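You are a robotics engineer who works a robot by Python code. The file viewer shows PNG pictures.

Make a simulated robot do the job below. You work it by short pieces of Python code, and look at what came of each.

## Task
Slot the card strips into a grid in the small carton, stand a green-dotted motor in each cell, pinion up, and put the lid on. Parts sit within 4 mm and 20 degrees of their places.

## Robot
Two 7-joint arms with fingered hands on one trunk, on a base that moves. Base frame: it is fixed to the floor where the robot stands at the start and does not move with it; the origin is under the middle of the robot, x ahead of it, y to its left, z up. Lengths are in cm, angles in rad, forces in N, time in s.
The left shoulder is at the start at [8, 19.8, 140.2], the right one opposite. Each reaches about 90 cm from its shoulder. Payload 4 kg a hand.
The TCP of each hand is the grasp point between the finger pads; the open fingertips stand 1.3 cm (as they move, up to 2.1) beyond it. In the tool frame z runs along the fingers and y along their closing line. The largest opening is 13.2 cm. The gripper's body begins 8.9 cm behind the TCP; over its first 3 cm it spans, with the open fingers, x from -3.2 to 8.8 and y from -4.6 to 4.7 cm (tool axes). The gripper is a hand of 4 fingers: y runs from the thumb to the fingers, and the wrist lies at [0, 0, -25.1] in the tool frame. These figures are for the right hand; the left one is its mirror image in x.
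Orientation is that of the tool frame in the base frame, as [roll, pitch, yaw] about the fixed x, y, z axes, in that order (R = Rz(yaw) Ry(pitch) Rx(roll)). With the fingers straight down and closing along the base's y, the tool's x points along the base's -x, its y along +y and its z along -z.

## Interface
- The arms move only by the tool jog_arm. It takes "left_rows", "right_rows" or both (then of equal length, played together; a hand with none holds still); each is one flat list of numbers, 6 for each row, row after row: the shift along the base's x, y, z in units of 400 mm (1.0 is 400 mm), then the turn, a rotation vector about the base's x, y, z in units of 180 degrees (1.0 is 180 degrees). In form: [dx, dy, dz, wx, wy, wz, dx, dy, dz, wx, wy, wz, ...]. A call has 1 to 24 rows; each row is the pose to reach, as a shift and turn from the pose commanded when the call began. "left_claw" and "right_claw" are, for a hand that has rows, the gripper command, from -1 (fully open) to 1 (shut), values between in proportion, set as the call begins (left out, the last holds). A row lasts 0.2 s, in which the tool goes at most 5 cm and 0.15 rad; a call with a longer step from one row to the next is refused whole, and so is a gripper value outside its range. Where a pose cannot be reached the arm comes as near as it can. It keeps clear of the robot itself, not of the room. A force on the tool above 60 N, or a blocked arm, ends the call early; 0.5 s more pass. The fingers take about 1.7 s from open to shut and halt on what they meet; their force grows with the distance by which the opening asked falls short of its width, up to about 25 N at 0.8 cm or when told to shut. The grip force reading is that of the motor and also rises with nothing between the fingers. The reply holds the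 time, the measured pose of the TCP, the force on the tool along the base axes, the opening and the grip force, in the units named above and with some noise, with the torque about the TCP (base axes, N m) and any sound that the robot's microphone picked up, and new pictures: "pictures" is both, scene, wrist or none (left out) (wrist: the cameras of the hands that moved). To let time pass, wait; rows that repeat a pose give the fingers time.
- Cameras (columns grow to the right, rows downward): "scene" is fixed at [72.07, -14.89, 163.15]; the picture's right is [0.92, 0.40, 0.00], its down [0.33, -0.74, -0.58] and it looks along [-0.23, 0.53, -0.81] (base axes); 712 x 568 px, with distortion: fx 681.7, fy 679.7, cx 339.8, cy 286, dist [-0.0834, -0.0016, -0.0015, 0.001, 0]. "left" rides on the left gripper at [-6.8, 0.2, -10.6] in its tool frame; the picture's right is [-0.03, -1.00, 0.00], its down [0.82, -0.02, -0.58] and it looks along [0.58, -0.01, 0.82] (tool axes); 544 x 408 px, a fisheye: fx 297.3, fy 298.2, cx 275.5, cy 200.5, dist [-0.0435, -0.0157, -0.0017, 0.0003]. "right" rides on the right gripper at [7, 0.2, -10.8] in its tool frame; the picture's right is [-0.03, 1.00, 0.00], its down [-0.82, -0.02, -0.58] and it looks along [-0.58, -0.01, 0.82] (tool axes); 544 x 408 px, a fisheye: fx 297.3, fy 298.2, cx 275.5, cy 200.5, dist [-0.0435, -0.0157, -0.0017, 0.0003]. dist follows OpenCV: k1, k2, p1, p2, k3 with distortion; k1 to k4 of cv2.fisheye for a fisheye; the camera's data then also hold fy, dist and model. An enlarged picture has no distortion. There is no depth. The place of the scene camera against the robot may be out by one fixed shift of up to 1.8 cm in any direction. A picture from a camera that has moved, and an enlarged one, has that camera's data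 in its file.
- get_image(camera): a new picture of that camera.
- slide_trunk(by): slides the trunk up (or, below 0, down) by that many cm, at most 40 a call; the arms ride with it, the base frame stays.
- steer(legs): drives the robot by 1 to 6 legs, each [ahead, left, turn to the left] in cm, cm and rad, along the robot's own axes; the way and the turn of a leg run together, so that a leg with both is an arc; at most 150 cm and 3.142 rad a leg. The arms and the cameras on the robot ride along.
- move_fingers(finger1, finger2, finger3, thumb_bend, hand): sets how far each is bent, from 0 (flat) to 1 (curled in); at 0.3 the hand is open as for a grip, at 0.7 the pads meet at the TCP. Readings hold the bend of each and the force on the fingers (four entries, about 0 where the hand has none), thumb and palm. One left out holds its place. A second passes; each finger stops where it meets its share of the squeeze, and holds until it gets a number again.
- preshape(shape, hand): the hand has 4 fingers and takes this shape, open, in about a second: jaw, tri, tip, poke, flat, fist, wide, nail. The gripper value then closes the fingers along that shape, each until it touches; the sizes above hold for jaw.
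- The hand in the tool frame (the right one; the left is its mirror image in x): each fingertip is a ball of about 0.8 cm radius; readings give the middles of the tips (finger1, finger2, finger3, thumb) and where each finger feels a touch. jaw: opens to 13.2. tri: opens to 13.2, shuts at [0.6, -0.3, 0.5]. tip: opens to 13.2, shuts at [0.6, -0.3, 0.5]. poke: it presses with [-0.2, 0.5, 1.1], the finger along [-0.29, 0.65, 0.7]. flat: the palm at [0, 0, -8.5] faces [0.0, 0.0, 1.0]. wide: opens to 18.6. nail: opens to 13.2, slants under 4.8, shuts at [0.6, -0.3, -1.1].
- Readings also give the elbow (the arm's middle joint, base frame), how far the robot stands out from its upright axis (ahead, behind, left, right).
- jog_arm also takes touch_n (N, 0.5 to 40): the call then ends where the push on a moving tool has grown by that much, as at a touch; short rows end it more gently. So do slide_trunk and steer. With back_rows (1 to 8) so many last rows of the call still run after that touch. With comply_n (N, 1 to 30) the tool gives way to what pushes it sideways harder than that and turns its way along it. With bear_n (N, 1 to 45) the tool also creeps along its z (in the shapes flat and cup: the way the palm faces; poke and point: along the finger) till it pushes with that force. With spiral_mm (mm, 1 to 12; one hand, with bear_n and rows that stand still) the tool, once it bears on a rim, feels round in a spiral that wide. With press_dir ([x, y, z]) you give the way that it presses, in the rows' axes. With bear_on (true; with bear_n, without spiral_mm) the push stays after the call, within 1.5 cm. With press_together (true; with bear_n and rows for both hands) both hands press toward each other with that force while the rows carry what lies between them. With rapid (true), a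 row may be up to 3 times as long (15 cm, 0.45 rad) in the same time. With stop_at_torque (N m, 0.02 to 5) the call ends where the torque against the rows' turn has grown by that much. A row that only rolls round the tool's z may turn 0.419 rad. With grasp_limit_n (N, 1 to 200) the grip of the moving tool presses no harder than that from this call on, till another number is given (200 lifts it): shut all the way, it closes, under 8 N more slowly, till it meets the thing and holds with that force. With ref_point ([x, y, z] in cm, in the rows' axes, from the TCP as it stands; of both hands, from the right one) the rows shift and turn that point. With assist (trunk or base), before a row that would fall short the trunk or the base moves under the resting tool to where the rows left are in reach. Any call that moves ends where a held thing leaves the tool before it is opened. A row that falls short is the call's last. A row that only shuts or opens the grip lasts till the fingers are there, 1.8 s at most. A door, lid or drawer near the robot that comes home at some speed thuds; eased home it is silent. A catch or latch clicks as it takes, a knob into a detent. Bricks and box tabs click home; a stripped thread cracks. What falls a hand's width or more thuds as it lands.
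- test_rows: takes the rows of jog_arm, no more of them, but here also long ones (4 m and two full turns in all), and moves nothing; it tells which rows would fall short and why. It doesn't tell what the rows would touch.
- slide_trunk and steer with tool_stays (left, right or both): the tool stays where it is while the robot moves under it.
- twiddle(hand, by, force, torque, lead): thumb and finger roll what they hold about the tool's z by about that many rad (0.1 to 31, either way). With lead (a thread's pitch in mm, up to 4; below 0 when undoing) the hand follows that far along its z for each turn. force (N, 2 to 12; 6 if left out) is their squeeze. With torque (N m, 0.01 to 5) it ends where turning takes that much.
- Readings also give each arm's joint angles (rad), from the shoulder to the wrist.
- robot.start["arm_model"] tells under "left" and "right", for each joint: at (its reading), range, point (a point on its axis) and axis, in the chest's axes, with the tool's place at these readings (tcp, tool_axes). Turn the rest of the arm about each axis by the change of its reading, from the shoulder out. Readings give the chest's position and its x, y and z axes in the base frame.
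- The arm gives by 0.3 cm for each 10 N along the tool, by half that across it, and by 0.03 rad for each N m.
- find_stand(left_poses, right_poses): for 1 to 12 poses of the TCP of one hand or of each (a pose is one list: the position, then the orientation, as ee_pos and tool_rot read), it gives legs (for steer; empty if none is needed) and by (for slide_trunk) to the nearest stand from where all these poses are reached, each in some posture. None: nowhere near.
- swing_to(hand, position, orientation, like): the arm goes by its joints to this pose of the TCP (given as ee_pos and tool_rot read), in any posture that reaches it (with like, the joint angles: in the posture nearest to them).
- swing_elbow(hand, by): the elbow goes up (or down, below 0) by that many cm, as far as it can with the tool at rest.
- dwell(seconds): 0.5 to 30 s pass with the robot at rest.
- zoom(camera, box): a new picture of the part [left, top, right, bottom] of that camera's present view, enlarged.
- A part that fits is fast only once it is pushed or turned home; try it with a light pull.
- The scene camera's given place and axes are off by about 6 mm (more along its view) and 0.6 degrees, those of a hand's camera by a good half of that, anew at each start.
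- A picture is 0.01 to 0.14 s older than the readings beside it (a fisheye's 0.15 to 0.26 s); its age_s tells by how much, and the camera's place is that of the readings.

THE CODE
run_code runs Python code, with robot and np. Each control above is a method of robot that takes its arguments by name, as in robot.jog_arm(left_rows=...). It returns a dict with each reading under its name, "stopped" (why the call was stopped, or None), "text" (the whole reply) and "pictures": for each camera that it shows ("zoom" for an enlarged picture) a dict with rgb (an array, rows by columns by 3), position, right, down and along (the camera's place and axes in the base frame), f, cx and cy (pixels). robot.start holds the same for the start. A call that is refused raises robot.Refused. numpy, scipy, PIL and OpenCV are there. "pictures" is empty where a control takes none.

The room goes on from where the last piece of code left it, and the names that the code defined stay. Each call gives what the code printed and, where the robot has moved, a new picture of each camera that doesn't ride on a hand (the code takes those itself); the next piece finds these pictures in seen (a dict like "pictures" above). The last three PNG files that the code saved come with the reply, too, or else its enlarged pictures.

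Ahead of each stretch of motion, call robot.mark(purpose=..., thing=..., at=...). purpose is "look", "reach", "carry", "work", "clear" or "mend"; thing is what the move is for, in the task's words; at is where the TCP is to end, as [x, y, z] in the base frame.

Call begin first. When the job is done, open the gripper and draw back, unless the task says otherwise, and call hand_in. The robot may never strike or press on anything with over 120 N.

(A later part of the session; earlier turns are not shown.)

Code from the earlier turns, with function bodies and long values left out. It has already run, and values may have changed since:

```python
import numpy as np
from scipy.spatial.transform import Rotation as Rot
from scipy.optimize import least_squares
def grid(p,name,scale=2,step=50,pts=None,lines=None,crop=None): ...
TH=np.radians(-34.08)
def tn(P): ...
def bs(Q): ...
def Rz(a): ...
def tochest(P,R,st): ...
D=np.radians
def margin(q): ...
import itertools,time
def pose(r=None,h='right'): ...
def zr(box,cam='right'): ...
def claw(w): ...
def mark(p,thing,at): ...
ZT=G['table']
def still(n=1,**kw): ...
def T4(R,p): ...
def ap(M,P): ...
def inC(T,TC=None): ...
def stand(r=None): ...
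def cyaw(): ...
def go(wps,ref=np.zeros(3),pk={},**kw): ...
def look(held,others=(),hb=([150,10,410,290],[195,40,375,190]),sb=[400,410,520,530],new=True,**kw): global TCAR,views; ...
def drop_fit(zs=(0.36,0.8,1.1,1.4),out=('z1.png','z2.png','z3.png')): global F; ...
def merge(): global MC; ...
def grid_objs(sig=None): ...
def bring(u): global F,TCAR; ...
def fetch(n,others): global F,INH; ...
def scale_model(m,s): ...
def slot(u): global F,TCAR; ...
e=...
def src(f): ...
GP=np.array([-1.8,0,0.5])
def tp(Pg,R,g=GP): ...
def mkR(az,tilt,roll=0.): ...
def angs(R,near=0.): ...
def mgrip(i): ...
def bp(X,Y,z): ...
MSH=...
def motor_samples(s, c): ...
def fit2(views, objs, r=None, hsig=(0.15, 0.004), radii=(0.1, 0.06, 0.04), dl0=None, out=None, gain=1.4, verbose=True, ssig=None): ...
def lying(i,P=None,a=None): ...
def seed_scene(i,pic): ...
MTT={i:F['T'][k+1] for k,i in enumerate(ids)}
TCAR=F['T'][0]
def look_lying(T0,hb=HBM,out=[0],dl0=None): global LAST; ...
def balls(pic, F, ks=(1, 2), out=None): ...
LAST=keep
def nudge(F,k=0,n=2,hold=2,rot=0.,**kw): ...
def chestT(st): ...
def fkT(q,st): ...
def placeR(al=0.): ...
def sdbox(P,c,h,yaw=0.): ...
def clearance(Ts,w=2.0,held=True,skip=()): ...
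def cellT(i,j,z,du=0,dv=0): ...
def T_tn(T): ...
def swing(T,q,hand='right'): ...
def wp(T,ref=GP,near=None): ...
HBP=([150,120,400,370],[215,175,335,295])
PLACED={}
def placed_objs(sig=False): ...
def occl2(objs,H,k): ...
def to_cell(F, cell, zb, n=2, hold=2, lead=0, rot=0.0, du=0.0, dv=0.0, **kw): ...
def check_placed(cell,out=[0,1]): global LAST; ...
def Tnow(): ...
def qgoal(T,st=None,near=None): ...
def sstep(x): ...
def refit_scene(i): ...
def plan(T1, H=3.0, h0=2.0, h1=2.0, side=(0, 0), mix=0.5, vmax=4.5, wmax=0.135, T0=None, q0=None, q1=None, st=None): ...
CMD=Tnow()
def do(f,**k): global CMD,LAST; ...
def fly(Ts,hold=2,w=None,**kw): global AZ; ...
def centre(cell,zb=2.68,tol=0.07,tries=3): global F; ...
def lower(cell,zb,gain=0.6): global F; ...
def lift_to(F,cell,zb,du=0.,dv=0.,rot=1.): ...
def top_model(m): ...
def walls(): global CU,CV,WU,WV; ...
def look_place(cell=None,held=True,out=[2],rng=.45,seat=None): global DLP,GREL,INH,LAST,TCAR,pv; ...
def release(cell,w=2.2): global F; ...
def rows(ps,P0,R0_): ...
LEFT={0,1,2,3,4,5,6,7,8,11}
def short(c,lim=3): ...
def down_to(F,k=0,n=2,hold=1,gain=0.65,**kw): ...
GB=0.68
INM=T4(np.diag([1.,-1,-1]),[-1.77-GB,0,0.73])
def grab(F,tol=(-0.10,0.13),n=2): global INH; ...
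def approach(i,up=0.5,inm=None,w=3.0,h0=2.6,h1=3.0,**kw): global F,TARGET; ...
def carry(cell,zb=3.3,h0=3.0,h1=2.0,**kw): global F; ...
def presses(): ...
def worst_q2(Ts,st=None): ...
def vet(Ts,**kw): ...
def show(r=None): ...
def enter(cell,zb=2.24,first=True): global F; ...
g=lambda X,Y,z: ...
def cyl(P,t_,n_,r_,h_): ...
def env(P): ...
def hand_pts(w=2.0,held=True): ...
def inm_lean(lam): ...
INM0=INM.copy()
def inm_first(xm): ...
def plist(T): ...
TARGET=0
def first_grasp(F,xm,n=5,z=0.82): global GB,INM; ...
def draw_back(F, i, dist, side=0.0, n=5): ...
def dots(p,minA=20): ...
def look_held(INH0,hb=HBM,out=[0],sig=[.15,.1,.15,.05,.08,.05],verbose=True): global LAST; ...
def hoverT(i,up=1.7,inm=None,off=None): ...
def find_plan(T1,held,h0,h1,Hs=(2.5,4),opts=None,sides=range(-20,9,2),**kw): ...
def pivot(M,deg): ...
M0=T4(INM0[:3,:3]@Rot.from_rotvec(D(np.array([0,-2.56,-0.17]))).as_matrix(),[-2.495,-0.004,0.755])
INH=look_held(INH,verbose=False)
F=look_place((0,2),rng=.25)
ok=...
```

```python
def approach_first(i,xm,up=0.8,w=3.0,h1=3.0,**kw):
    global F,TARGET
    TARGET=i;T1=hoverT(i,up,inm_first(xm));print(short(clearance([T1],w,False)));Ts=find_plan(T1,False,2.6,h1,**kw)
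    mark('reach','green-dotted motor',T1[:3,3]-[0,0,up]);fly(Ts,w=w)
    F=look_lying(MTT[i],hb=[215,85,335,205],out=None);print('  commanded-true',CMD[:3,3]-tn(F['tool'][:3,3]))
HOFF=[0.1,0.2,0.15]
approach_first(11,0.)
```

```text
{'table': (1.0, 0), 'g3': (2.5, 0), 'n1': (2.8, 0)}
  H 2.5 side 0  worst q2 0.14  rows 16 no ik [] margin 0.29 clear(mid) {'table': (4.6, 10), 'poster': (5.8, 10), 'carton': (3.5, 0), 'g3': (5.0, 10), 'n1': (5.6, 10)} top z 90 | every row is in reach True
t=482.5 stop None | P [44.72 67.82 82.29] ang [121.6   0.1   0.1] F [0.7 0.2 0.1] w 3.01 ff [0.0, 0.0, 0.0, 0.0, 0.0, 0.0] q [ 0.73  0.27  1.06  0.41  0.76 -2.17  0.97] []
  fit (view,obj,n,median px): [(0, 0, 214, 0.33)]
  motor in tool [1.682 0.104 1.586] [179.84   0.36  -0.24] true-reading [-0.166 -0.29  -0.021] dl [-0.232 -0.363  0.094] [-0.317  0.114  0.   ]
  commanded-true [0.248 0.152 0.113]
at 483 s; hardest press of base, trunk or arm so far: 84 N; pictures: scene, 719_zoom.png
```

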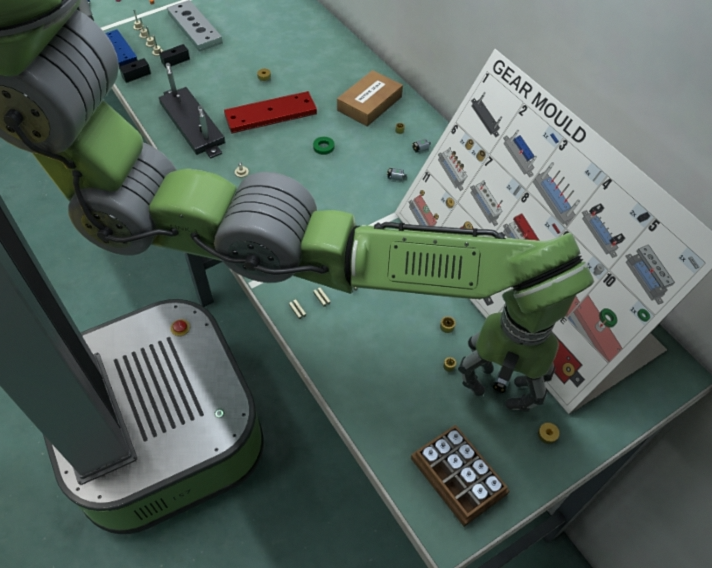

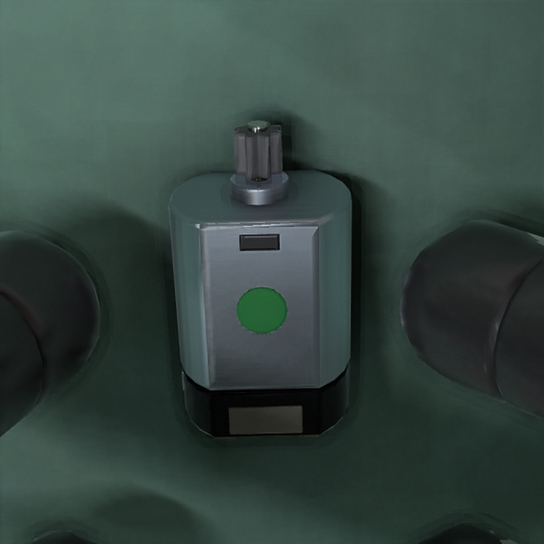

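```python
F=first_grasp(F,0.,n=2,z=0.85)
F=draw_back(F,11,2.5,n=4)
print(short(clearance([T_tn(F['tool'])],3.,False)))
grab(F)
PB=np.array([0.3,0.2,0.17])
carry((2,2),zb=3.4,h0=3.5)
```

```text
correction [ 0.124 -0.036 -0.736] [0. 0. 0.]
t=483.2 stop None | P [45.   67.65 81.62] ang [121.6   0.1   0.2] F [0.5 0.8 0. ] w 3.01 ff [0.0, 0.0, 0.0, 0.0, 0.1, 0.0] q [ 0.73  0.27  1.04  0.42  0.74 -2.14  0.95] []
  fit (view,obj,n,median px): [(0, 0, 217, 0.29)]
  motor in tool [1.859 0.01  1.143] [179.92   0.32  -0.29] true-reading [-0.272 -0.234  0.206] dl [-0.166 -0.317  0.4  ] [-0.364  0.025  0.   ]
  nudge [-0.027  0.063 -0.294]
t=483.9 stop None | P [44.93 67.84 81.46] ang [121.6   0.1   0.1] F [ 1.  -0.6  1.8] w 3.05 ff [1.0, 0.1, 0.5, 0.1, 0.0, 0.0] q [ 0.73  0.28  1.03  0.42  0.74 -2.13  0.95] []
  fit (view,obj,n,median px): [(0, 0, 216, 0.29)]
  motor in tool [ 1.794 -0.062  0.693] [179.97   0.29  -0.27] true-reading [-0.181 -0.331 -0.086] dl [-0.261 -0.511  0.152] [-0.363 -0.041  0.   ]
t=485.1 stop None | P [44.88 67.84 81.5 ] ang [121.6  -0.1   0.1] F [-0.6  0.1  3.1] w 1.18 ff [5.9, 0.1, 0.1, 0.0, 4.6, 0.1] q [ 0.73  0.28  1.03  0.42  0.74 -2.14  0.95] []
t=486.3 stop None | P [46.25 65.73 81.49] ang [121.6  -0.1   0. ] F [0.4 0.4 1.6] w 1.16 ff [5.8, 0.0, 0.0, 0.0, 3.9, 0.0] q [ 0.78  0.25  1.05  0.43  0.75 -2.15  0.91] []
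t=489.0 stop None | P [43.85 68.98 81.67] ang [121.6   0.1   0.2] F [ 0.8 -0.2  0.8] w 3.14 ff [0.0, 0.0, 0.0, 0.0, 0.0, 0.1] q [ 0.7   0.29  1.02  0.42  0.74 -2.15  0.99] []
  fit (view,obj,n,median px): [(0, 0, 218, 0.37)]
  motor in tool [-2.313  0.169  1.039] [179.85   0.2    0.53] true-reading [-0.121 -0.213  0.034] dl [-0.115 -0.435  0.135] [-0.381  0.027  0.   ]
{'table': (0.3, 0), 'poster': (2.2, 0), 'g3': (1.9, 0)}
  correction [ 0.051  0.135 -0.308] [0. 0. 0.]
t=490.0 stop None | P [44.05 69.23 81.41] ang [121.6   0.1   0. ] F [-0.  -0.1  2. ] w 3.12 ff [0.6, 0.4, 0.7, 0.1, 0.1, 0.0] q [ 0.7   0.3   1.    0.42  0.74 -2.13  0.98] []
  fit (view,obj,n,median px): [(0, 0, 218, 0.43)]
  motor in tool [-2.45  -0.029  0.665] [179.94  -0.15   0.45] true-reading [-0.222 -0.253 -0.067] dl [-0.109 -0.486  0.073] [ 0.069  0.018 -0.   ]
t=495.6 stop None | P [44.03 69.22 81.37] ang [121.6   0.1   0.1] F [-0.2  0.6  2. ] w 1.67 ff [0.0, 2.9, 2.6, 0.1, 0.0, 0.1] q [ 0.7   0.3   1.    0.42  0.74 -2.13  0.98] []
  fit (view,obj,n,median px): [(0, 0, 183, 0.34)]
  fit (view,obj,n,median px): [(0, 0, 183, 0.35)]
  in hand [-2.482  0.007  0.661] [-0.106 -0.506 -0.346] [(0, 0, 183, 0.344944261043018)]
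  H 2.5 side 0  worst q2 0.23  rows 17 no ik [] margin 0.30 clear(mid) {'table': (4.5, 0), 'poster': (5.2, 0), 'carton': (2.1, 11), 'g3': (5.2, 0)} top z 91 | every row is in reach True
t=501.7 stop None | P [52.77 53.22 87.49] ang [ 92.3 -89.3  -0.2] F [-0.7  0.5  0.3] w 1.66 ff [0.0, 1.9, 1.8, 0.0, 0.1, 0.1] q [ 1.56  0.15  0.91  0.18  2.22 -2.06  0.36] []
  in hand [-2.495  0.001  0.687] [-0.21  -0.622 -0.365] [(0, 0, 180, 0.31881309953131015)]
  px [(0, 0, 254, 0.42), (0, 1, 177, 0.35), (1, 0, 560, 0.39), (1, 1, 136, 0.26), (2, 0, 167, 0.13), (2, 1, 181, 0.33)] 
  carton moved [-0.    0.01  0.  ] [ 0.    0.   -0.01] drot [0.01 0.06 0.04] CU [-3.673 -1.264  1.172  3.624] CV [ 2.023 -0.022 -2.045] W [2.07 2.14 2.13 2.17] [1.75 1.74 1.71]
  ==> back face vs cell [-0.048 -0.038  3.368] turn (about u,v,z) [-0.   0.3 -0.1] in hand [-2.465  0.002  0.658]
  commanded-true [0.324 0.222 0.216]
at 503 s; hardest press of base, trunk or arm so far: 84 N; pictures: scene, z1.png
```

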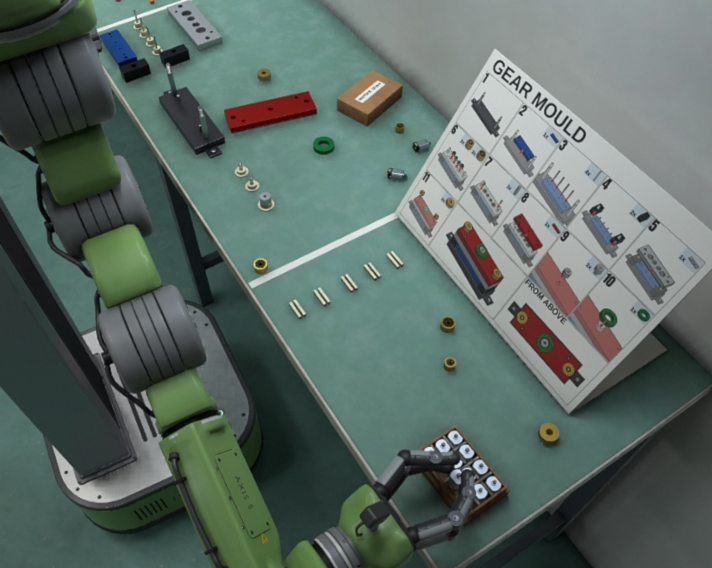

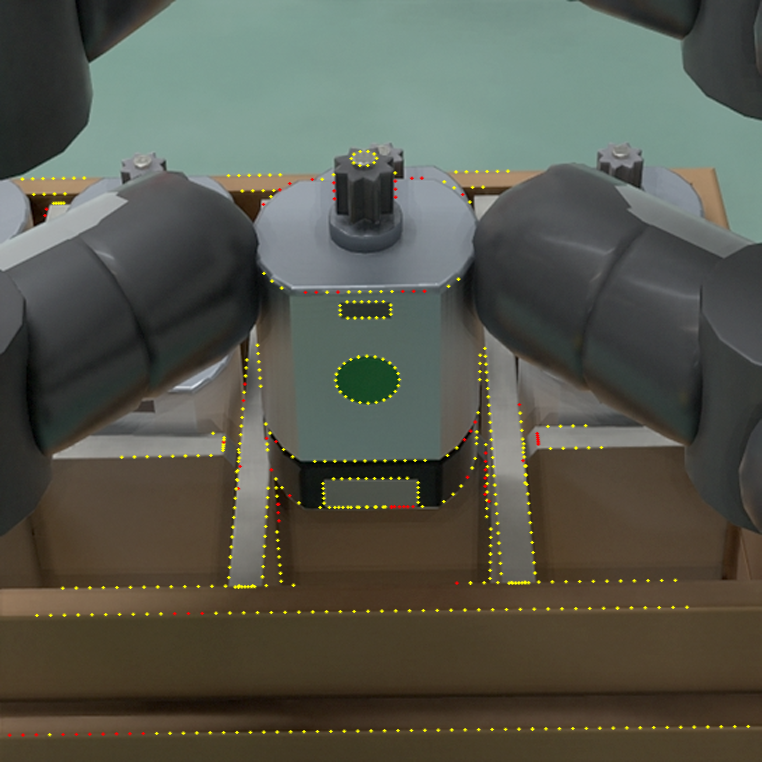

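```python
DU,DV=0.015,-0.015
ok=enter((2,2),zb=2.18);print(ok)
if ok: ok=release((2,2),w=2.05);print(ok)
```

```text
t=506.1 stop None | P [52.77 53.45 86.88] ang [ 92.2 -89.4  -0.1] F [ 0.5 -0.2  0.2] w 1.66 ff [0.1, 2.0, 1.9, 0.0, 0.0, 0.1] q [ 1.56  0.16  0.88  0.2   2.22 -2.05  0.36] []
  in hand [-2.474 -0.     0.666] [-0.062 -0.801 -0.402] [(0, 0, 181, 0.3407829144801587)]
  px [(0, 0, 232, 0.64), (0, 1, 179, 0.45), (1, 0, 558, 0.36), (1, 1, 135, 0.19), (2, 0, 159, 0.13), (2, 1, 181, 0.38)] 
  carton moved [-0.     0.003  0.   ] [ 0.    0.   -0.02] drot [-0.03  0.22  0.06] CU [-3.671 -1.262  1.173  3.624] CV [ 2.021 -0.024 -2.045] W [2.08 2.14 2.13 2.17] [1.76 1.73 1.71]
  ==> back face vs cell [-0.015  0.037  2.734] turn (about u,v,z) [-0.1  0.4  0.1] in hand [-2.472  0.001  0.658]
t=509.9 stop None | P [52.82 53.46 86.29] ang [ 92.3 -89.2  -0.1] F [0.3 0.4 0.1] w 1.66 ff [0.1, 1.9, 1.8, 0.1, 0.0, 0.0] q [ 1.56  0.18  0.84  0.22  2.22 -2.05  0.35] []
  in hand [-2.463  0.002  0.653] [-0.156 -0.772 -0.363] [(0, 0, 166, 0.28524678627008737)]
  px [(0, 0, 208, 0.35), (0, 1, 156, 0.3), (1, 0, 562, 0.37), (1, 1, 140, 0.26), (2, 0, 187, 0.32), (2, 1, 155, 0.33)] 
  carton moved [-0.    -0.001  0.   ] [ 0.    0.   -0.02] drot [0.07 0.1  0.13] CU [-3.669 -1.26   1.172  3.623] CV [ 2.022 -0.024 -2.046] W [2.08 2.14 2.13 2.17] [1.76 1.74 1.71]
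  ==> back face vs cell [-0.005  0.068  2.169] turn (about u,v,z) [-0.1  0.4  0.2] in hand [-2.451 -0.003  0.658]
True
t=511.6 stop None | P [52.81 53.45 86.3 ] ang [ 92.3 -89.2  -0.1] F [-0.1 -0.2  0.6] w 2.08 ff [0.0, 0.0, 0.0, 0.1, 0.1, 0.1] q [ 1.56  0.18  0.84  0.22  2.21 -2.05  0.35] []
  px [(0, 0, 258, 0.41), (0, 1, 75, 0.51), (1, 0, 552, 0.45), (1, 1, 86, 0.68), (2, 0, 217, 0.5), (2, 1, 65, 0.6)] 
  carton moved [-0.003 -0.005  0.   ] [ 0.    0.   -0.07] drot [0.11 0.14 0.2 ] CU [-3.667 -1.255  1.178  3.626] CV [ 2.025 -0.03  -2.054] W [2.09 2.14 2.13 2.17] [1.75 1.76 1.69]
  ==> back face vs cell [-0.034  0.207  0.416] turn (about u,v,z) [ 2.8  1.1 -2.7] in hand 
True
at 512 s; hardest press of base, trunk or arm so far: 84 N; pictures: scene, z1.png
```

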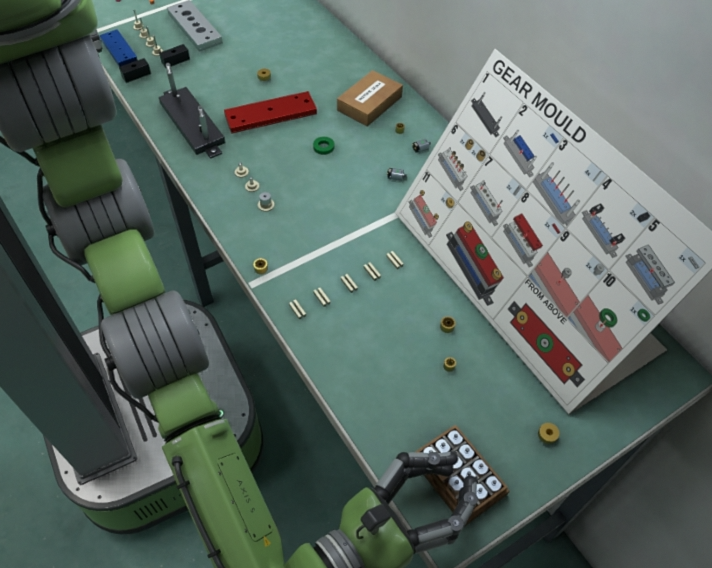

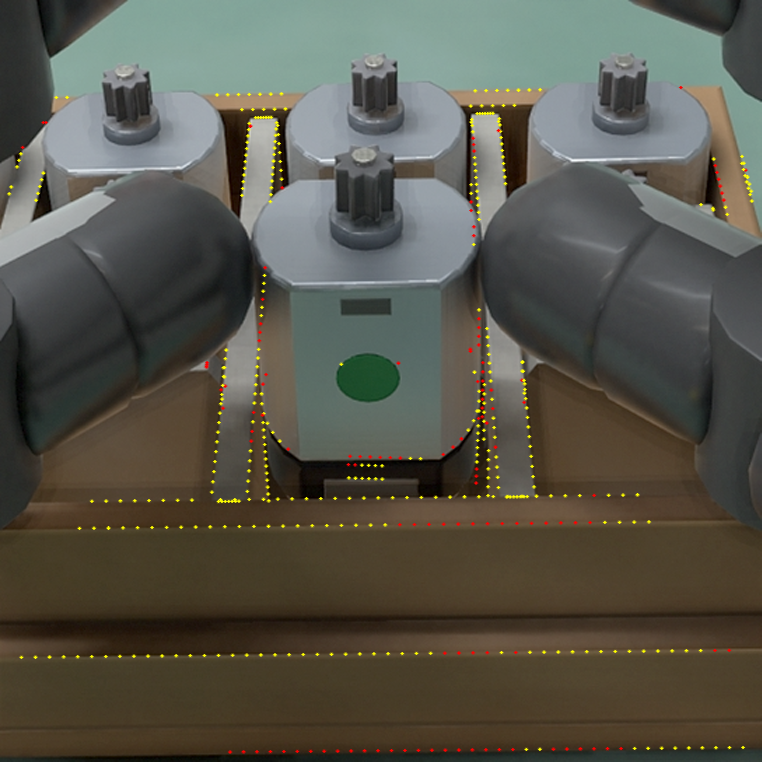

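```python
time.sleep(1.0)
p=zr(HBP[1]);print(p.get('age_s'));grid(p,'z1.png',1.5);grid(zr([420,430,510,520],'scene'),'z2.png',1.5)
```

```text
0.205
at 512 s; hardest press of base, trunk or arm so far: 84 N; pictures: z1.png, z2.png
```

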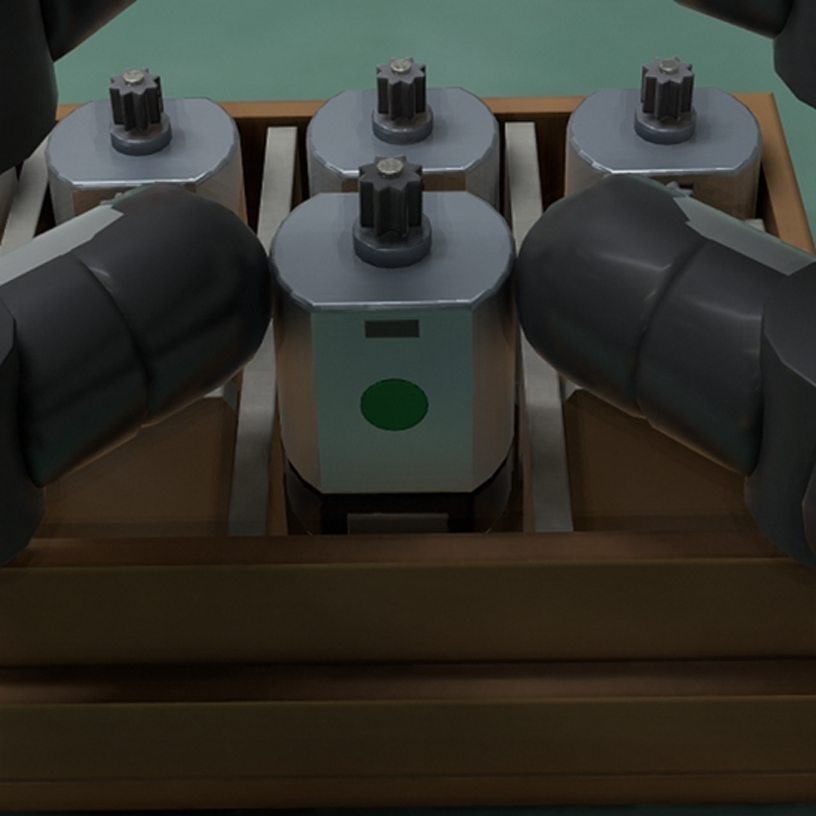

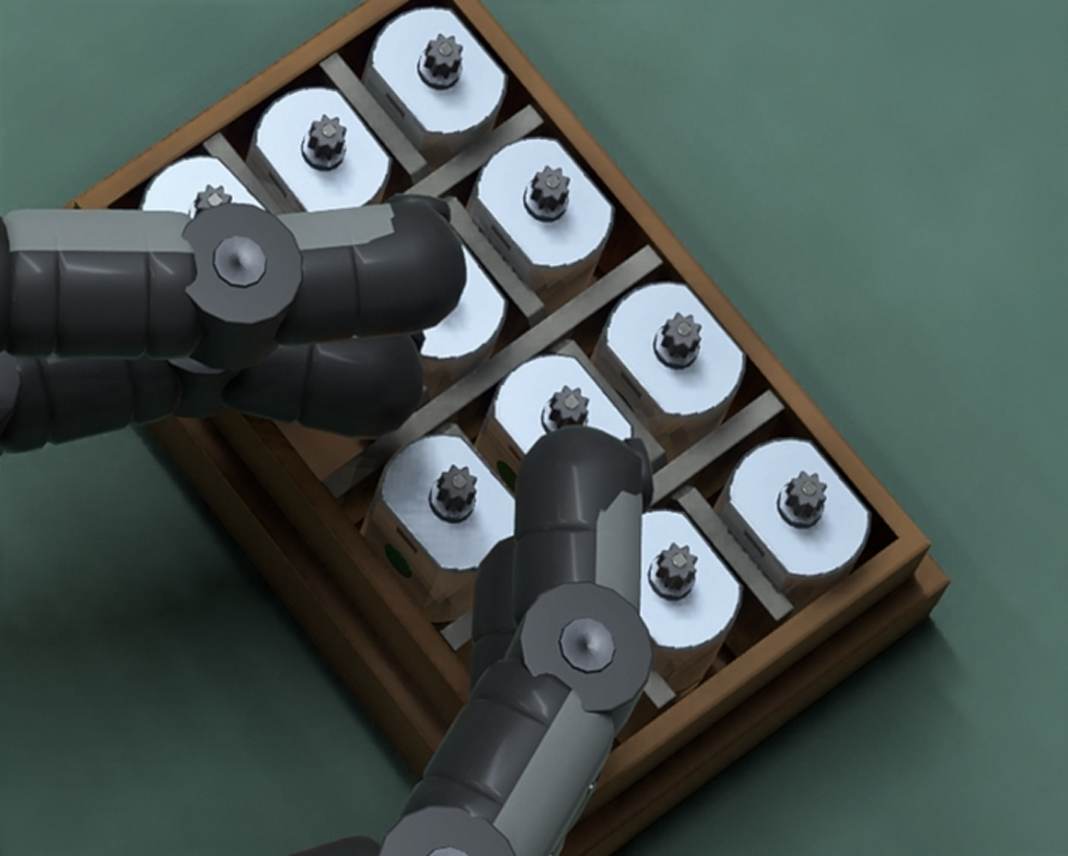

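```python
PLACED[(2,2)]=cellT(2,2,2.03)
def release(cell,w=2.05):
    global F
    mark('clear','green-dotted motor',pose()[0]);still(3,right_claw=claw(w),pictures='none')
    F=look_place(held=False,seat=cell,rng=.2,out=[2]);return abs(F['b'][2]-0.55)<0.2 and abs(F['e']).max()<9 and F['n'][1][2]>85
TARGET=3;INB=T4(np.diag([-1.,1,-1]),[-1.79-0.2,0,0.82])
T1=hoverT(3,0.9,INB,off=[-0.1,0.2,0.1]);print(np.degrees(angs(T1[:3,:3])),short(clearance([T_tn(MTT[3]@np.linalg.inv(INB))],3.,False)))
Ts=find_plan(T1,False,2.6,3.0)
MSET=T4(Rz(D(82)+TH),bs([38,56.5,ZT+MSH['H']]))
for M_ in (INB,INM): T=T_tn(MSET@np.linalg.inv(M_));print(short(clearance([T],3.,False),4),qgoal(T),worst_q2([T,T4(np.eye(3),[0,0,4])@T]))
```

```text
[-133.49    0.     -0.  ] {'table': (0.1, 0), 'poster': (2.4, 0), 'm2': (2.8, 0)}
Traceback (most recent call last):
  File "code140", line 8, in <module>
    Ts=find_plan(T1,False,2.6,3.0)
  File "code130", line 16, in find_plan
    raise RuntimeError('no path')
RuntimeError: no path
at 512 s; hardest press of base, trunk or arm so far: 84 N; pictures: none, as the robot has not moved
```

```python
for H in (2.5,5):
  for sd_ in [(0,-8),(0,-12),(0,-16),(-4,-10),(-8,-10),(-6,-13)]:
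    Ts=plan(T1,H=H,h0=2.6,h1=3.0,T0=CMD,wmax=0.145,side=sd_,mix=1.);qs=[qgoal(T) for T in Ts]
    print(H,sd_,len(Ts),short(clearance(Ts[2:-3],3.,False),3.5),'q2 %.2f'%worst_q2(Ts),min([margin(q) if q is not None else -1 for q in qs]).__round__(2))
MSET=T4(Rz(D(82)+TH),bs([38,56.5,ZT+MSH['H']]))
for M_ in (INB,INM): T=T_tn(MSET@np.linalg.inv(M_));print(short(clearance([T],3.,False),4),qgoal(T),worst_q2([T,T4(np.eye(3),[0,0,4])@T]))
```

```text
2.5 (0, -8) 24 {'poster': (1.2, 15), 'carton': (2.9, 0)} q2 -0.33 0.04
2.5 (0, -12) 24 {'poster': (2.4, 16), 'carton': (2.9, 0)} q2 -0.41 -1
2.5 (0, -16) 24 {'poster': (3.0, 18), 'carton': (3.0, 0)} q2 -0.43 -1
2.5 (-4, -10) 24 {'poster': (2.7, 15), 'carton': (2.9, 0)} q2 -0.53 -1
2.5 (-8, -10) 24 {'poster': (3.1, 18), 'carton': (2.9, 0)} q2 -0.68 0.04
2.5 (-6, -13) 24 {'poster': (3.1, 18), 'carton': (2.9, 0)} q2 -0.51 -1
5 (0, -8) 24 {'poster': (1.9, 15)} q2 -0.29 -1
5 (0, -12) 24 {'poster': (2.9, 16)} q2 -0.32 -1
5 (0, -16) 24 {'poster': (3.0, 18)} q2 -0.31 -1
5 (-4, -10) 24 {'poster': (3.1, 18)} q2 -0.45 -1
5 (-8, -10) 24 {'poster': (3.2, 18)} q2 -0.66 -1
5 (-6, -13) 24 {'poster': (3.1, 18)} q2 -0.38 -1
{'table': (0.1, 0), 'carton': (2.8, 0)} [ 0.847 -0.433  1.344  1.009  0.969 -2.481 -1.384] -0.5471780139754963
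{'table': (0.0, 0), 'carton': (2.2, 0), 'g3': (2.0, 0)} [ 0.772 -0.252  1.223  0.95   0.969 -2.481  1.833] -0.3747739233831646
at 512 s; hardest press of base, trunk or arm so far: 84 N; pictures: none, as the robot has not moved
```

```python
from scipy.spatial.transform import Slerp
def resample(Ps,Rs,vmax=4.5,wmax=0.145):
    N=len(Ps);Ps=np.array(Ps);rr=Rot.from_matrix(np.array(Rs));dw=(rr[1:]*rr[:-1].inv()).magnitude();ds=np.linalg.norm(np.diff(Ps,axis=0),axis=1)
    d0=np.r_[0,np.cumsum(ds)];dm=(d0[1:]+d0[:-1])/2;v=np.minimum(vmax,np.minimum(1.0+0.5*dm,0.5+0.55*(d0[-1]-dm)))
    c=np.r_[0,np.cumsum(np.maximum(ds/v,dw/wmax)+1e-9)];n=int(np.ceil(c[-1]));idx=np.interp(np.arange(1,n+1)/n*c[-1],c,np.arange(N))
    Rq=Slerp(np.arange(N),rr)(np.clip(idx,0,N-1)).as_matrix();Pq=np.array([np.interp(idx,np.arange(N),Ps[:,k]) for k in range(3)]).T
    return [T4(R,P) for R,P in zip(Rq,Pq)]
def plan2(T1,daz,H=2.5,h0=2.6,h1=3.,side=(0,0),kt=1.,T0=None,ref=None,**kw):
    # daz: rough change of azimuth (deg); kt<1 ends the tilt early, kt<0 begins it late
    T0=CMD if T0 is None else T0;ref=GP if ref is None else ref;a0=angs(T0[:3,:3]);a1=angs(T1[:3,:3],a0[0]+D(daz));g0=ap(T0,ref);g1=ap(T1,ref);Ps=[];Rs=[]
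    for s in np.linspace(0,1,200):
        f=sstep((s-0.05)/0.90);x=min(1,f/kt) if kt>0 else max(0,1-(1-f)/-kt);ft=x if abs(kt)==1 else (1-(1-x)**1.6 if kt>0 else x**1.6)
        R=mkR(a0[0]+(a1[0]-a0[0])*f,*(a0[1:]+(a1[1:]-a0[1:])*ft))
        up=h0*(1-(1-min(1,s/0.12))**2)*(1-f)+h1*(1-(1-min(1,(1-s)/0.12))**2)*f;b=np.sin(np.pi*f)**0.6 if 0<f<1 else 0
        g=g0+(g1-g0)*f+[side[0]*np.sin(np.pi*f),side[1]*np.sin(np.pi*f),up+H*b];Ps.append(g-R@ref);Rs.append(R)
    return resample(Ps,Rs,**kw)
def find2(T1,daz,held,kts=(1,.8,.6),sides=[(0,s) for s in(-8,-5,-2,0,3)],Hs=(2.,),pmin=2.3,h0=2.6,h1=3.,verbose=False,**kw):
    c=[]
    for H,kt,sd_ in itertools.product(Hs,kts,sides):
        Ts=plan2(T1,daz,H=H,kt=kt,side=sd_,h0=h0,h1=h1,**kw);cm=clearance(Ts[2:-3],2.8,held);qs=[qgoal(T) for T in Ts];mg=min(margin(q) if q is not None else -1 for q in qs);w=worst_q2(Ts)
        if verbose: print(H,kt,sd_,len(Ts),short(cm,3.5),'q2 %.2f mg %.2f'%(w,mg))
        if cm.get('table',(9,))[0]<2.2 or cm.get('poster',(9,))[0]<pmin or any(v[0]<1.3 for v in cm.values()) or mg<0.05 or w<-0.52: continue
        L=sum(np.linalg.norm(ap(b,GP)-ap(a,GP)) for a,b in zip(Ts,Ts[1:]));c.append((L*0.1-20*min(mg,0.25)-min(cm.get('poster',(6,))[0],4)*0.5-4*min(w,-0.35),H,kt,sd_,Ts))
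    for s_c,H,kt,sd_,Ts in sorted(c,key=lambda x:x[0])[:4]:
        print('  H',H,'kt',kt,'side',sd_,end='')
        if vet(Ts,held=held,T0=CMD): return Ts
    raise RuntimeError('no path')
Ts=find2(T1,135,False,verbose=True)
```

```text
2.0 1 (0, -8) 24 {'poster': (2.2, 16), 'carton': (3.1, 0)} q2 -0.29 mg -1.00
2.0 1 (0, -5) 24 {'poster': (1.7, 16), 'carton': (3.0, 0)} q2 -0.25 mg -1.00
2.0 1 (0, -2) 24 {'poster': (0.4, 15), 'carton': (3.0, 0)} q2 -0.16 mg -1.00
2.0 1 (0, 0) 24 {'poster': (-0.4, 15), 'carton': (3.0, 0)} q2 -0.07 mg 0.06
2.0 1 (0, 3) 24 {'poster': (-1.7, 15), 'carton': (3.0, 0)} q2 0.01 mg 0.14
2.0 0.8 (0, -8) 25 {'poster': (2.4, 17), 'carton': (3.0, 0)} q2 -0.62 mg -1.00
2.0 0.8 (0, -5) 25 {'poster': (1.5, 17), 'carton': (3.0, 0)} q2 -0.52 mg -1.00
2.0 0.8 (0, -2) 25 {'poster': (0.7, 17), 'carton': (3.0, 0)} q2 -0.40 mg 0.02
2.0 0.8 (0, 0) 25 {'poster': (0.2, 17), 'carton': (3.0, 0)} q2 -0.33 mg 0.06
2.0 0.8 (0, 3) 25 {'poster': (-1.1, 16), 'carton': (3.0, 0)} q2 -0.20 mg 0.15
2.0 0.6 (0, -8) 26 {'poster': (2.4, 18), 'carton': (3.0, 0)} q2 -0.68 mg -1.00
2.0 0.6 (0, -5) 26 {'poster': (1.5, 18), 'carton': (3.0, 0)} q2 -0.58 mg 0.00
2.0 0.6 (0, -2) 26 {'poster': (0.7, 18), 'carton': (3.0, 0)} q2 -0.45 mg 0.04
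2.0 0.6 (0, 0) 26 {'poster': (0.3, 18), 'carton': (3.0, 0)} q2 -0.38 mg 0.09
2.0 0.6 (0, 3) 26 {'poster': (-1.1, 17), 'carton': (3.0, 0)} q2 -0.24 mg 0.17
Traceback (most recent call last):
  File "code142", line 28, in <module>
    Ts=find2(T1,135,False,verbose=True)
  File "code142", line 27, in find2
    raise RuntimeError('no path')
RuntimeError: no path
at 512 s; hardest press of base, trunk or arm so far: 84 N; pictures: none, as the robot has not moved
```

```python
from scipy.optimize import minimize
def curve(T0,T1,daz,x,h0,h1,N=200,ref=None):
    ref=GP if ref is None else ref;a0=angs(T0[:3,:3]);a1=angs(T1[:3,:3],a0[0]+D(daz));g0=ap(T0,ref);g1=ap(T1,ref);Ps=[];Rs=[];x=np.reshape(x,(6,2))
    for s in np.linspace(0,1,N):
        f=sstep((s-0.05)/0.90);B=np.array([np.sin(np.pi*f),np.sin(2*np.pi*f)]);o=x@B
        R=mkR(*(a0+(a1-a0)*f+o[3:]*0.05));up=h0*(1-(1-min(1,s/0.12))**2)*(1-f)+h1*(1-(1-min(1,(1-s)/0.12))**2)*f
        Ps.append(g0+(g1-g0)*f+o[:3]+[0,0,up]-R@ref);Rs.append(R)
    return Ps,Rs
PH=np.radians(np.arange(-70,45,3))
def optimise(T1,daz,held,h0=2.6,h1=3.,T0=None,x0=None,it=6,need=None,ref=None,HP=None):
    T0=CMD if T0 is None else T0;st=stand();HP=hand_pts(2.8,held) if HP is None else HP;need=dict(dict(table=3.2,poster=2.8,carton=2.0),**(need or {}));end=clearance([T4(np.eye(3),[0,0,h1])@T1,T4(np.eye(3),[0,0,h0])@T0],2.8,held)
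    def res_(x):
        Ps,Rs=curve(T0,T1,daz,x,h0,h1,N=26,ref=ref);Ts=[T4(R,P) for P,R in zip(Ps,Rs)][3:-3];r=[]
        E=env(np.vstack([ap(T,HP[:,:3]) for T in Ts]))
        for k,v in E.items(): r.append(3*np.maximum(0,min(need.get(k,2.),end.get(k,(9,))[0])-(v.reshape(len(Ts),-1)-HP[:,3]).min(1)))
        for T in Ts:
            Pc,Rcc=tochest(T[:3,3],T[:3,:3],st);d=Pc-25.1*Rcc[:,2]-[7.86,-19.9,0];q1=-np.arctan2(d[1],d[0]);rr=np.hypot(*d[:2]);L=np.linalg.norm(d);el=np.arctan2(d[2],rr)
            # the posture with the upper arm folded most: forearm pitch, shoulder angle, wrist bend
            Lc=min(L,50.9);al=np.arccos(np.clip((20.6**2+Lc*Lc-30.7**2)/(2*20.6*Lc),-1,1));be=np.arccos(np.clip((30.7**2+Lc*Lc-20.6**2)/(2*30.7*Lc),-1,1));q2=np.pi/2+el-al-0.93;ph=el+be+0.117
            fw=np.array([np.cos(ph)*d[0]/rr,np.cos(ph)*d[1]/rr,np.sin(ph)]);q6=np.arccos(np.clip((fw@Rcc[:,2]-.25)/.75,-1,1))+max(0,-.5-fw@Rcc[:,2])*4
            r.append([25*max(0,q6-2.68),25*max(0,-0.45-q2)*sstep((q1+.25)/.2)*sstep((1.25-q1)/.2),2*max(0,L-62)])
        rr_=Rot.from_matrix(np.array(Rs));r.append(np.linalg.norm(np.diff(Ps,axis=0),axis=1)*0.12);r.append((rr_[1:]*rr_[:-1].inv()).magnitude()*3);r.append(x*0.05)
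        return np.concatenate(r)
    so=least_squares(res_,np.zeros(12) if x0 is None else x0,diff_step=None,x_scale=3.,max_nfev=40);print('  cost %.2f'%so.cost,so.x.round(1))
    return resample(*curve(T0,T1,daz,so.x,h0,h1,ref=ref))
t0=time.time();Ts=optimise(T1,135,False);print(time.time()-t0);ok=vet(Ts,T0=CMD)
for T in Ts[::2]: print(ap(T,GP).round(1),np.degrees(angs(T[:3,:3])).round(),qgoal(T))
```

```text
cost 3.00 [-2.6  0.1  0.8  3.2  2.7 -1.3  1.9  0.7 -1.7  0.6 -7.4  0.4]
7.797800540924072
  worst q2 -0.45  rows 23 no ik [] margin 0.08 clear(mid) {'table': (4.3, 0), 'poster': (2.7, 14), 'carton': (2.0, 0), 'g2': (5.2, 6), 'g3': (4.4, 4), 'm2': (5.9, 17)} top z 91 | every row is in reach True
[52.8 53.8 85.7] [ 92. -89.  -0.] [ 1.562  0.139  0.803  0.385  2.229 -2.057  0.44 ]
[49.7 56.5 87. ] [101. -85.  -4.] [ 1.492  0.099  0.865  0.467  2.208 -2.166  0.534]
[44.7 60.4 86.9] [116. -77.  -9.] [ 1.362  0.077  0.889  0.57   2.185 -2.318  0.599]
[39.3 63.7 87.1] [130. -69. -14.] [ 1.218 -0.004  1.109  0.465  2.122 -2.415  0.545]
[33.3 66.  87.7] [146. -61. -18.] [ 1.066 -0.122  1.303  0.459  2.069 -2.507  0.513]
[26.7 67.2 88.6] [162. -51. -21.] [ 0.899 -0.268  1.395  0.653  2.093 -2.666  0.608]
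[20.  68.  89.2] [179. -40. -21.] [ 0.687 -0.405  1.519  0.771  2.02  -2.756  0.654]
[14.4 70.  88.8] [-166.  -28.  -16.] [ 0.429 -0.417  1.555  0.817  1.814 -2.753  0.64 ]
[ 9.9 73.  87.6] [-153.  -17.  -11.] [ 0.17  -0.287  1.466  0.811  1.566 -2.733  0.6  ]
[ 6.1 76.7 86.1] [-141.   -7.   -4.] [-0.052 -0.125  1.366  0.714  1.207 -2.591  0.407]
[ 3.7 79.2 83.7] [-133.   -0.   -0.] [-0.176 -0.027  1.263  0.648  0.918 -2.412  0.208]
[ 3.7 79.2 82. ] [-133.   -0.   -0.] [-0.176 -0.008  1.141  0.752  0.918 -2.412  0.208]
at 512 s; hardest press of base, trunk or arm so far: 84 N; pictures: scene
```

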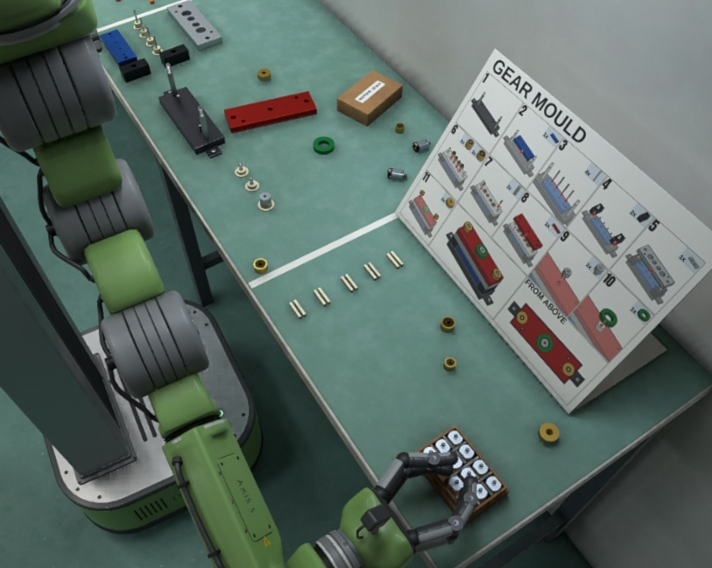

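```python
Ts_a=Ts
def dry(T0,T1,daz,held,**kw):
    Ts=optimise(T1,daz,held,T0=T0,**kw);qs=[qgoal(T) for T in Ts];print('   ',len(Ts),short(clearance(Ts[2:-3],2.8,held),3.5),'q2 %.2f mg %.2f'%(worst_q2(Ts),min(margin(q) if q is not None else -1 for q in qs)));return Ts
Tg3=T_tn(MTT[3]@np.linalg.inv(INB))
for spot,az in [((38,56.5),82),((39,58),82),((-2,72),70)]:
    MSET=T4(Rz(D(az)+TH),bs([*spot,ZT+MSH['H']]));Tset=T_tn(MSET@np.linalg.inv(INB));print(spot,short(clearance([Tset,T_tn(MSET@np.linalg.inv(INM))],3.,False),3))
    TARGET=3;dry(Tg3,Tset,az-46.5,True,h0=2.5,h1=2.)
TARGET=2;LEFT.discard(3);MSET=T4(Rz(D(82)+TH),bs([38,56.5,ZT+MSH['H']]));Tset=T_tn(MSET@np.linalg.inv(INB))
T2=hoverT(2,.8,inm_first(-.6));print(short(clearance([T2],3.,False)));dry(Tset,T2,-181,False)
T2s=T_tn(MTT[2]@T4(np.eye(3),[-5.5,0,0])@np.linalg.inv(INM));print(short(clearance([T2s],3.,False)));dry(T2s,T_tn(TCAR@cellT(1,2,4.9)@np.linalg.inv(INM)),11,True,h1=2.)
LEFT.add(3);TARGET=3
```

```text
(38, 56.5) {'table': (0.0, 1), 'carton': (2.2, 1), 'g3': (2.0, 1)}
  cost 1.55 [-1.1 -3.9  0.7 -2.6  1.3 -1.1 -2.2  1.1 -4.1  0.5 -5.3  3.7]
    16 {'table': (1.9, 1), 'poster': (2.7, 1), 'holders': (2.1, 3), 'g2': (2.2, 7), 'g3': (2.1, 9)} q2 -0.55 mg 0.08
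(39, 58) {'table': (0.0, 1), 'carton': (1.6, 1), 'g3': (0.3, 1)}
  cost 0.96 [-6.  -0.9  0.6 -2.1  1.5  0.1  0.2  0.7 -2.3  0.2  0.1  0.4]
    15 {'table': (2.0, 9), 'poster': (2.9, 1), 'holders': (2.5, 4), 'g2': (2.2, 7), 'g3': (2.1, 8)} q2 -0.46 mg 0.08
(-2, 72) {'table': (0.0, 1), 'ring': (1.4, 0)}
  cost 0.10 [ 0.  -0.3  0.  -0.4  0.2 -0.2  0.   0.4  0.  -0.  -0.  -0. ]
    7 {'table': (2.2, 1), 'ring': (3.0, 1)} q2 9.00 mg 0.31
{'table': (1.0, 0), 'wall': (1.5, 0), 'g4': (1.6, 0)}
  cost 3.75 [-0.2  3.1  0.3  5.1  1.7 -0.3 -0.1 -3.1 -5.6 -2.1 -0.8 -2.8]
    27 {'table': (2.8, 0), 'wall': (2.5, 21), 'poster': (2.8, 18), 'g2': (2.2, 5), 'g3': (1.9, 3)} q2 -0.53 mg 0.13
{'table': (0.0, 0), 'wall': (2.3, 0), 'g4': (0.6, 0)}
  cost 2.82 [-4.2 -3.6  4.1 -3.6  6.9  2.   2.2 -0.5  8.5 -1.7  2.6 -0.9]
    21 {'poster': (2.9, 1), 'carton': (1.5, 15)} q2 -0.46 mg 0.17
at 512 s; hardest press of base, trunk or arm so far: 84 N; pictures: none, as the robot has not moved
```

```python
mark('reach','green-dotted motor',Tg3[:3,3]);fly(Ts_a,w=3.0)
F=look_lying(MTT[3],hb=[220,150,330,260]);print('  commanded-true',CMD[:3,3]-tn(F['tool'][:3,3]))
grid(zr([420,425,515,525],'scene'),'z2.png',1.5)
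```

```text
t=517.4 stop None | P [ 2.27 78.01 82.35] ang [-133.7   -0.1   -0.2] F [-0.1  0.3  0. ] w 3.11 ff [0.1, 0.0, 0.1, 0.0, 0.0, 0.0] q [-0.18 -0.    1.11  0.8   0.95 -2.44  0.23] []
  fit (view,obj,n,median px): [(0, 0, 190, 0.26)]
  motor in tool [-2.216 -0.264  1.64 ] [179.92   0.03 179.73] true-reading [-0.043 -0.327 -0.037] dl [ 0.101 -0.126 -0.008] [ 0.056 -0.201 -0.   ]
  commanded-true [0.25  0.176 0.178]
at 517 s; hardest press of base, trunk or arm so far: 84 N; pictures: scene, z1.png, z2.png
```

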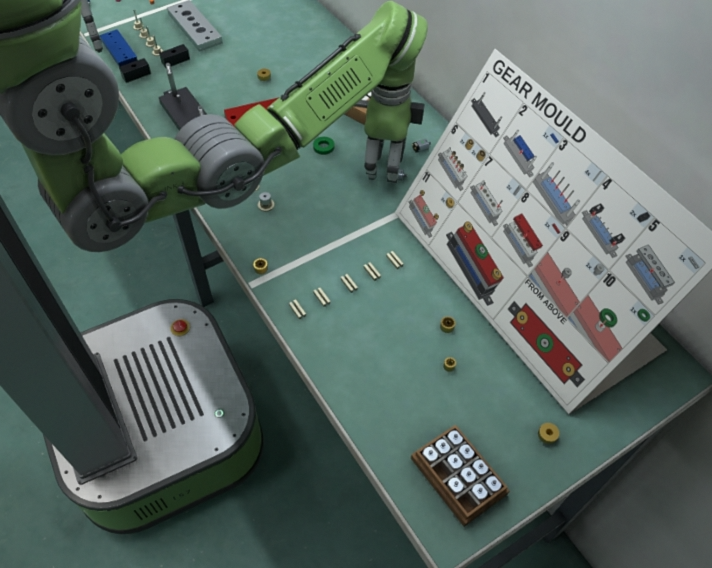

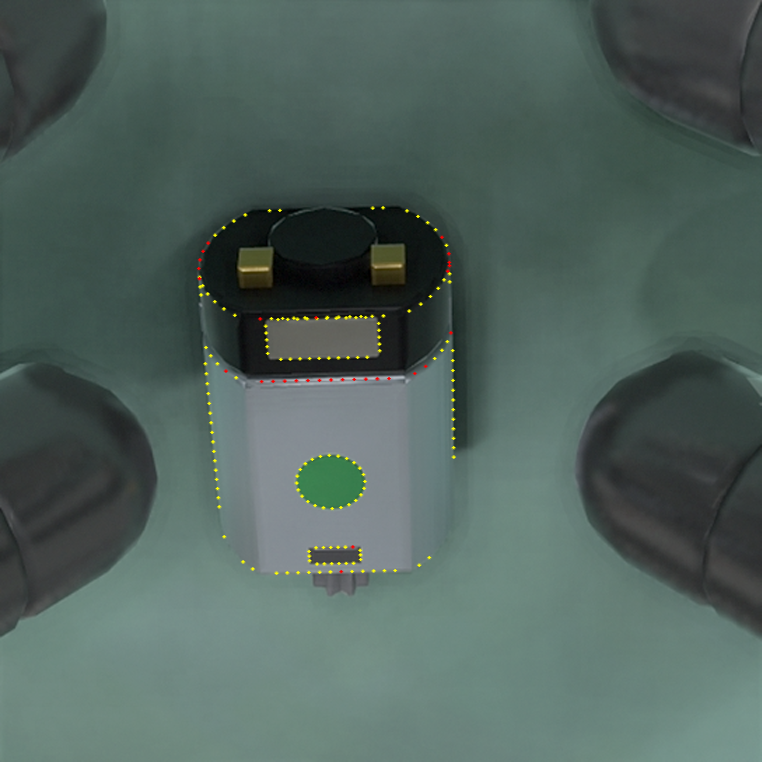

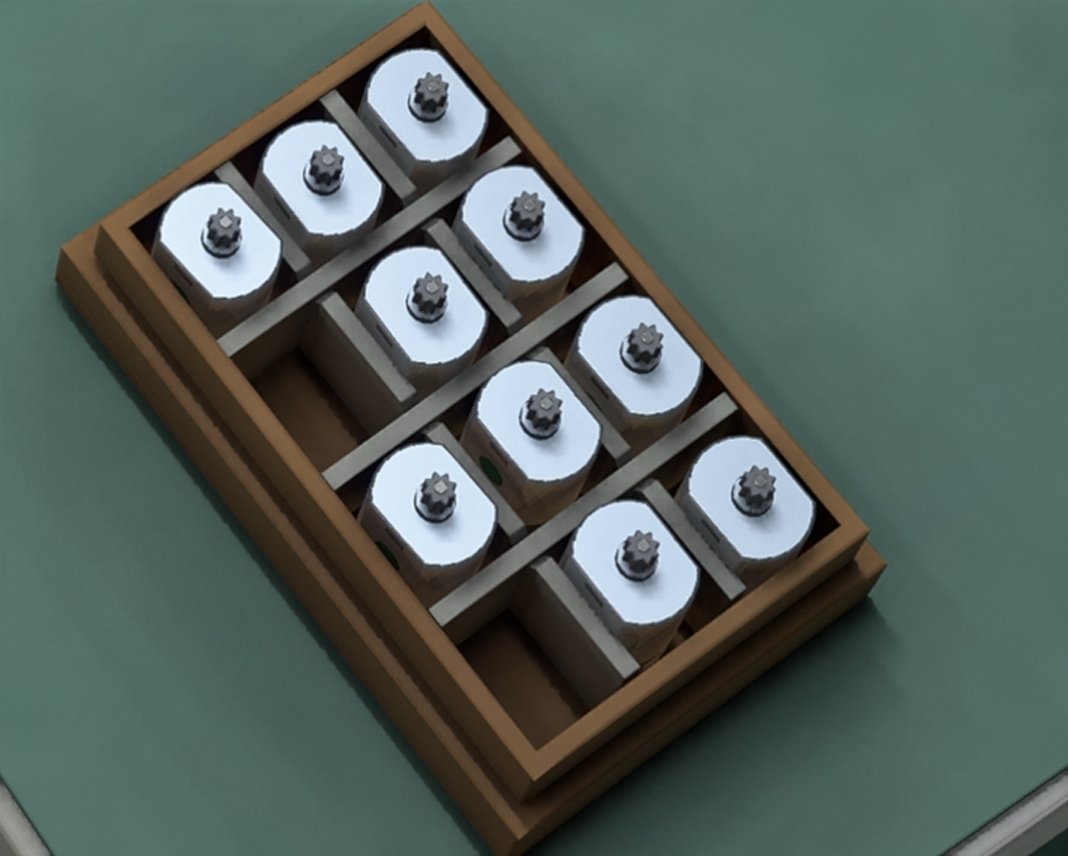

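```python
keep=(INM,GB);INM=INB.copy();INM[2,3]=0.78;GB=-0.2
try:
    down_to(F,n=2,hold=1,gain=0.8);time.sleep(.5);F=look_lying(F['T'][0],hb=[220,160,330,270],out=None)
finally: INM,GB=keep
e=inC(F['T'][0],F['tool'])[0];assert e[2]<1.05 and abs(e[1])<0.35
still(3,right_claw=claw(0.5),grasp_limit_n=3,pictures='none');assert min(LAST['right_finger forces'][1:3])>1.3
M3=np.linalg.inv(F['tool'])@F['T'][0];MSET=T4(Rz(D(80)+TH),bs([1,71.5,ZT+MSH['H']]))
Dm=T_tn(MSET)@np.linalg.inv(T_tn(F['T'][0]));T1=Dm@CMD;T1[2,3]+=0.03
Ts=plan2(T1,33,H=0.3,h0=1.2,h1=1.2);print(len(Ts),short(clearance(Ts,2.,False)),robot.test_rows(right_rows=rows([(T[:3,3],T[:3,:3]) for T in Ts],CMD[:3,3],CMD[:3,:3]))['text'].split('\n')[0])
mark('carry','green-dotted motor',T1[:3,3]);fly(Ts,hold=1)
F=look_lying(MSET,hb=[220,160,330,270])
```

```text
correction [ 0.277 -0.016 -0.861] [0. 0. 0.]
t=518.1 stop None | P [ 2.6  77.86 81.57] ang [-133.7   -0.2   -0.2] F [ 0.7 -1.   1. ] w 3.11 ff [0.0, 0.1, 0.0, 0.1, 0.0, 0.0] q [-0.17 -0.01  1.09  0.81  0.93 -2.42  0.21] []
  fit (view,obj,n,median px): [(0, 0, 198, 0.25)]
  motor in tool [-2.026  0.059  1.228] [-179.97   -0.09  179.8 ] true-reading [-0.014 -0.263  0.327] dl [ 0.1   -0.1    0.508] [ 0.047 -0.256 -0.   ]
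Traceback (most recent call last):
  File "code146", line 5, in <module>
    e=inC(F['T'][0],F['tool'])[0];assert e[2]<1.05 and abs(e[1])<0.35
                                         ^^^^^^^^^^^^^^^^^^^^^^^^^^^^
AssertionError
at 518 s; hardest press of base, trunk or arm so far: 84 N; pictures: scene, 764_zoom.png
```

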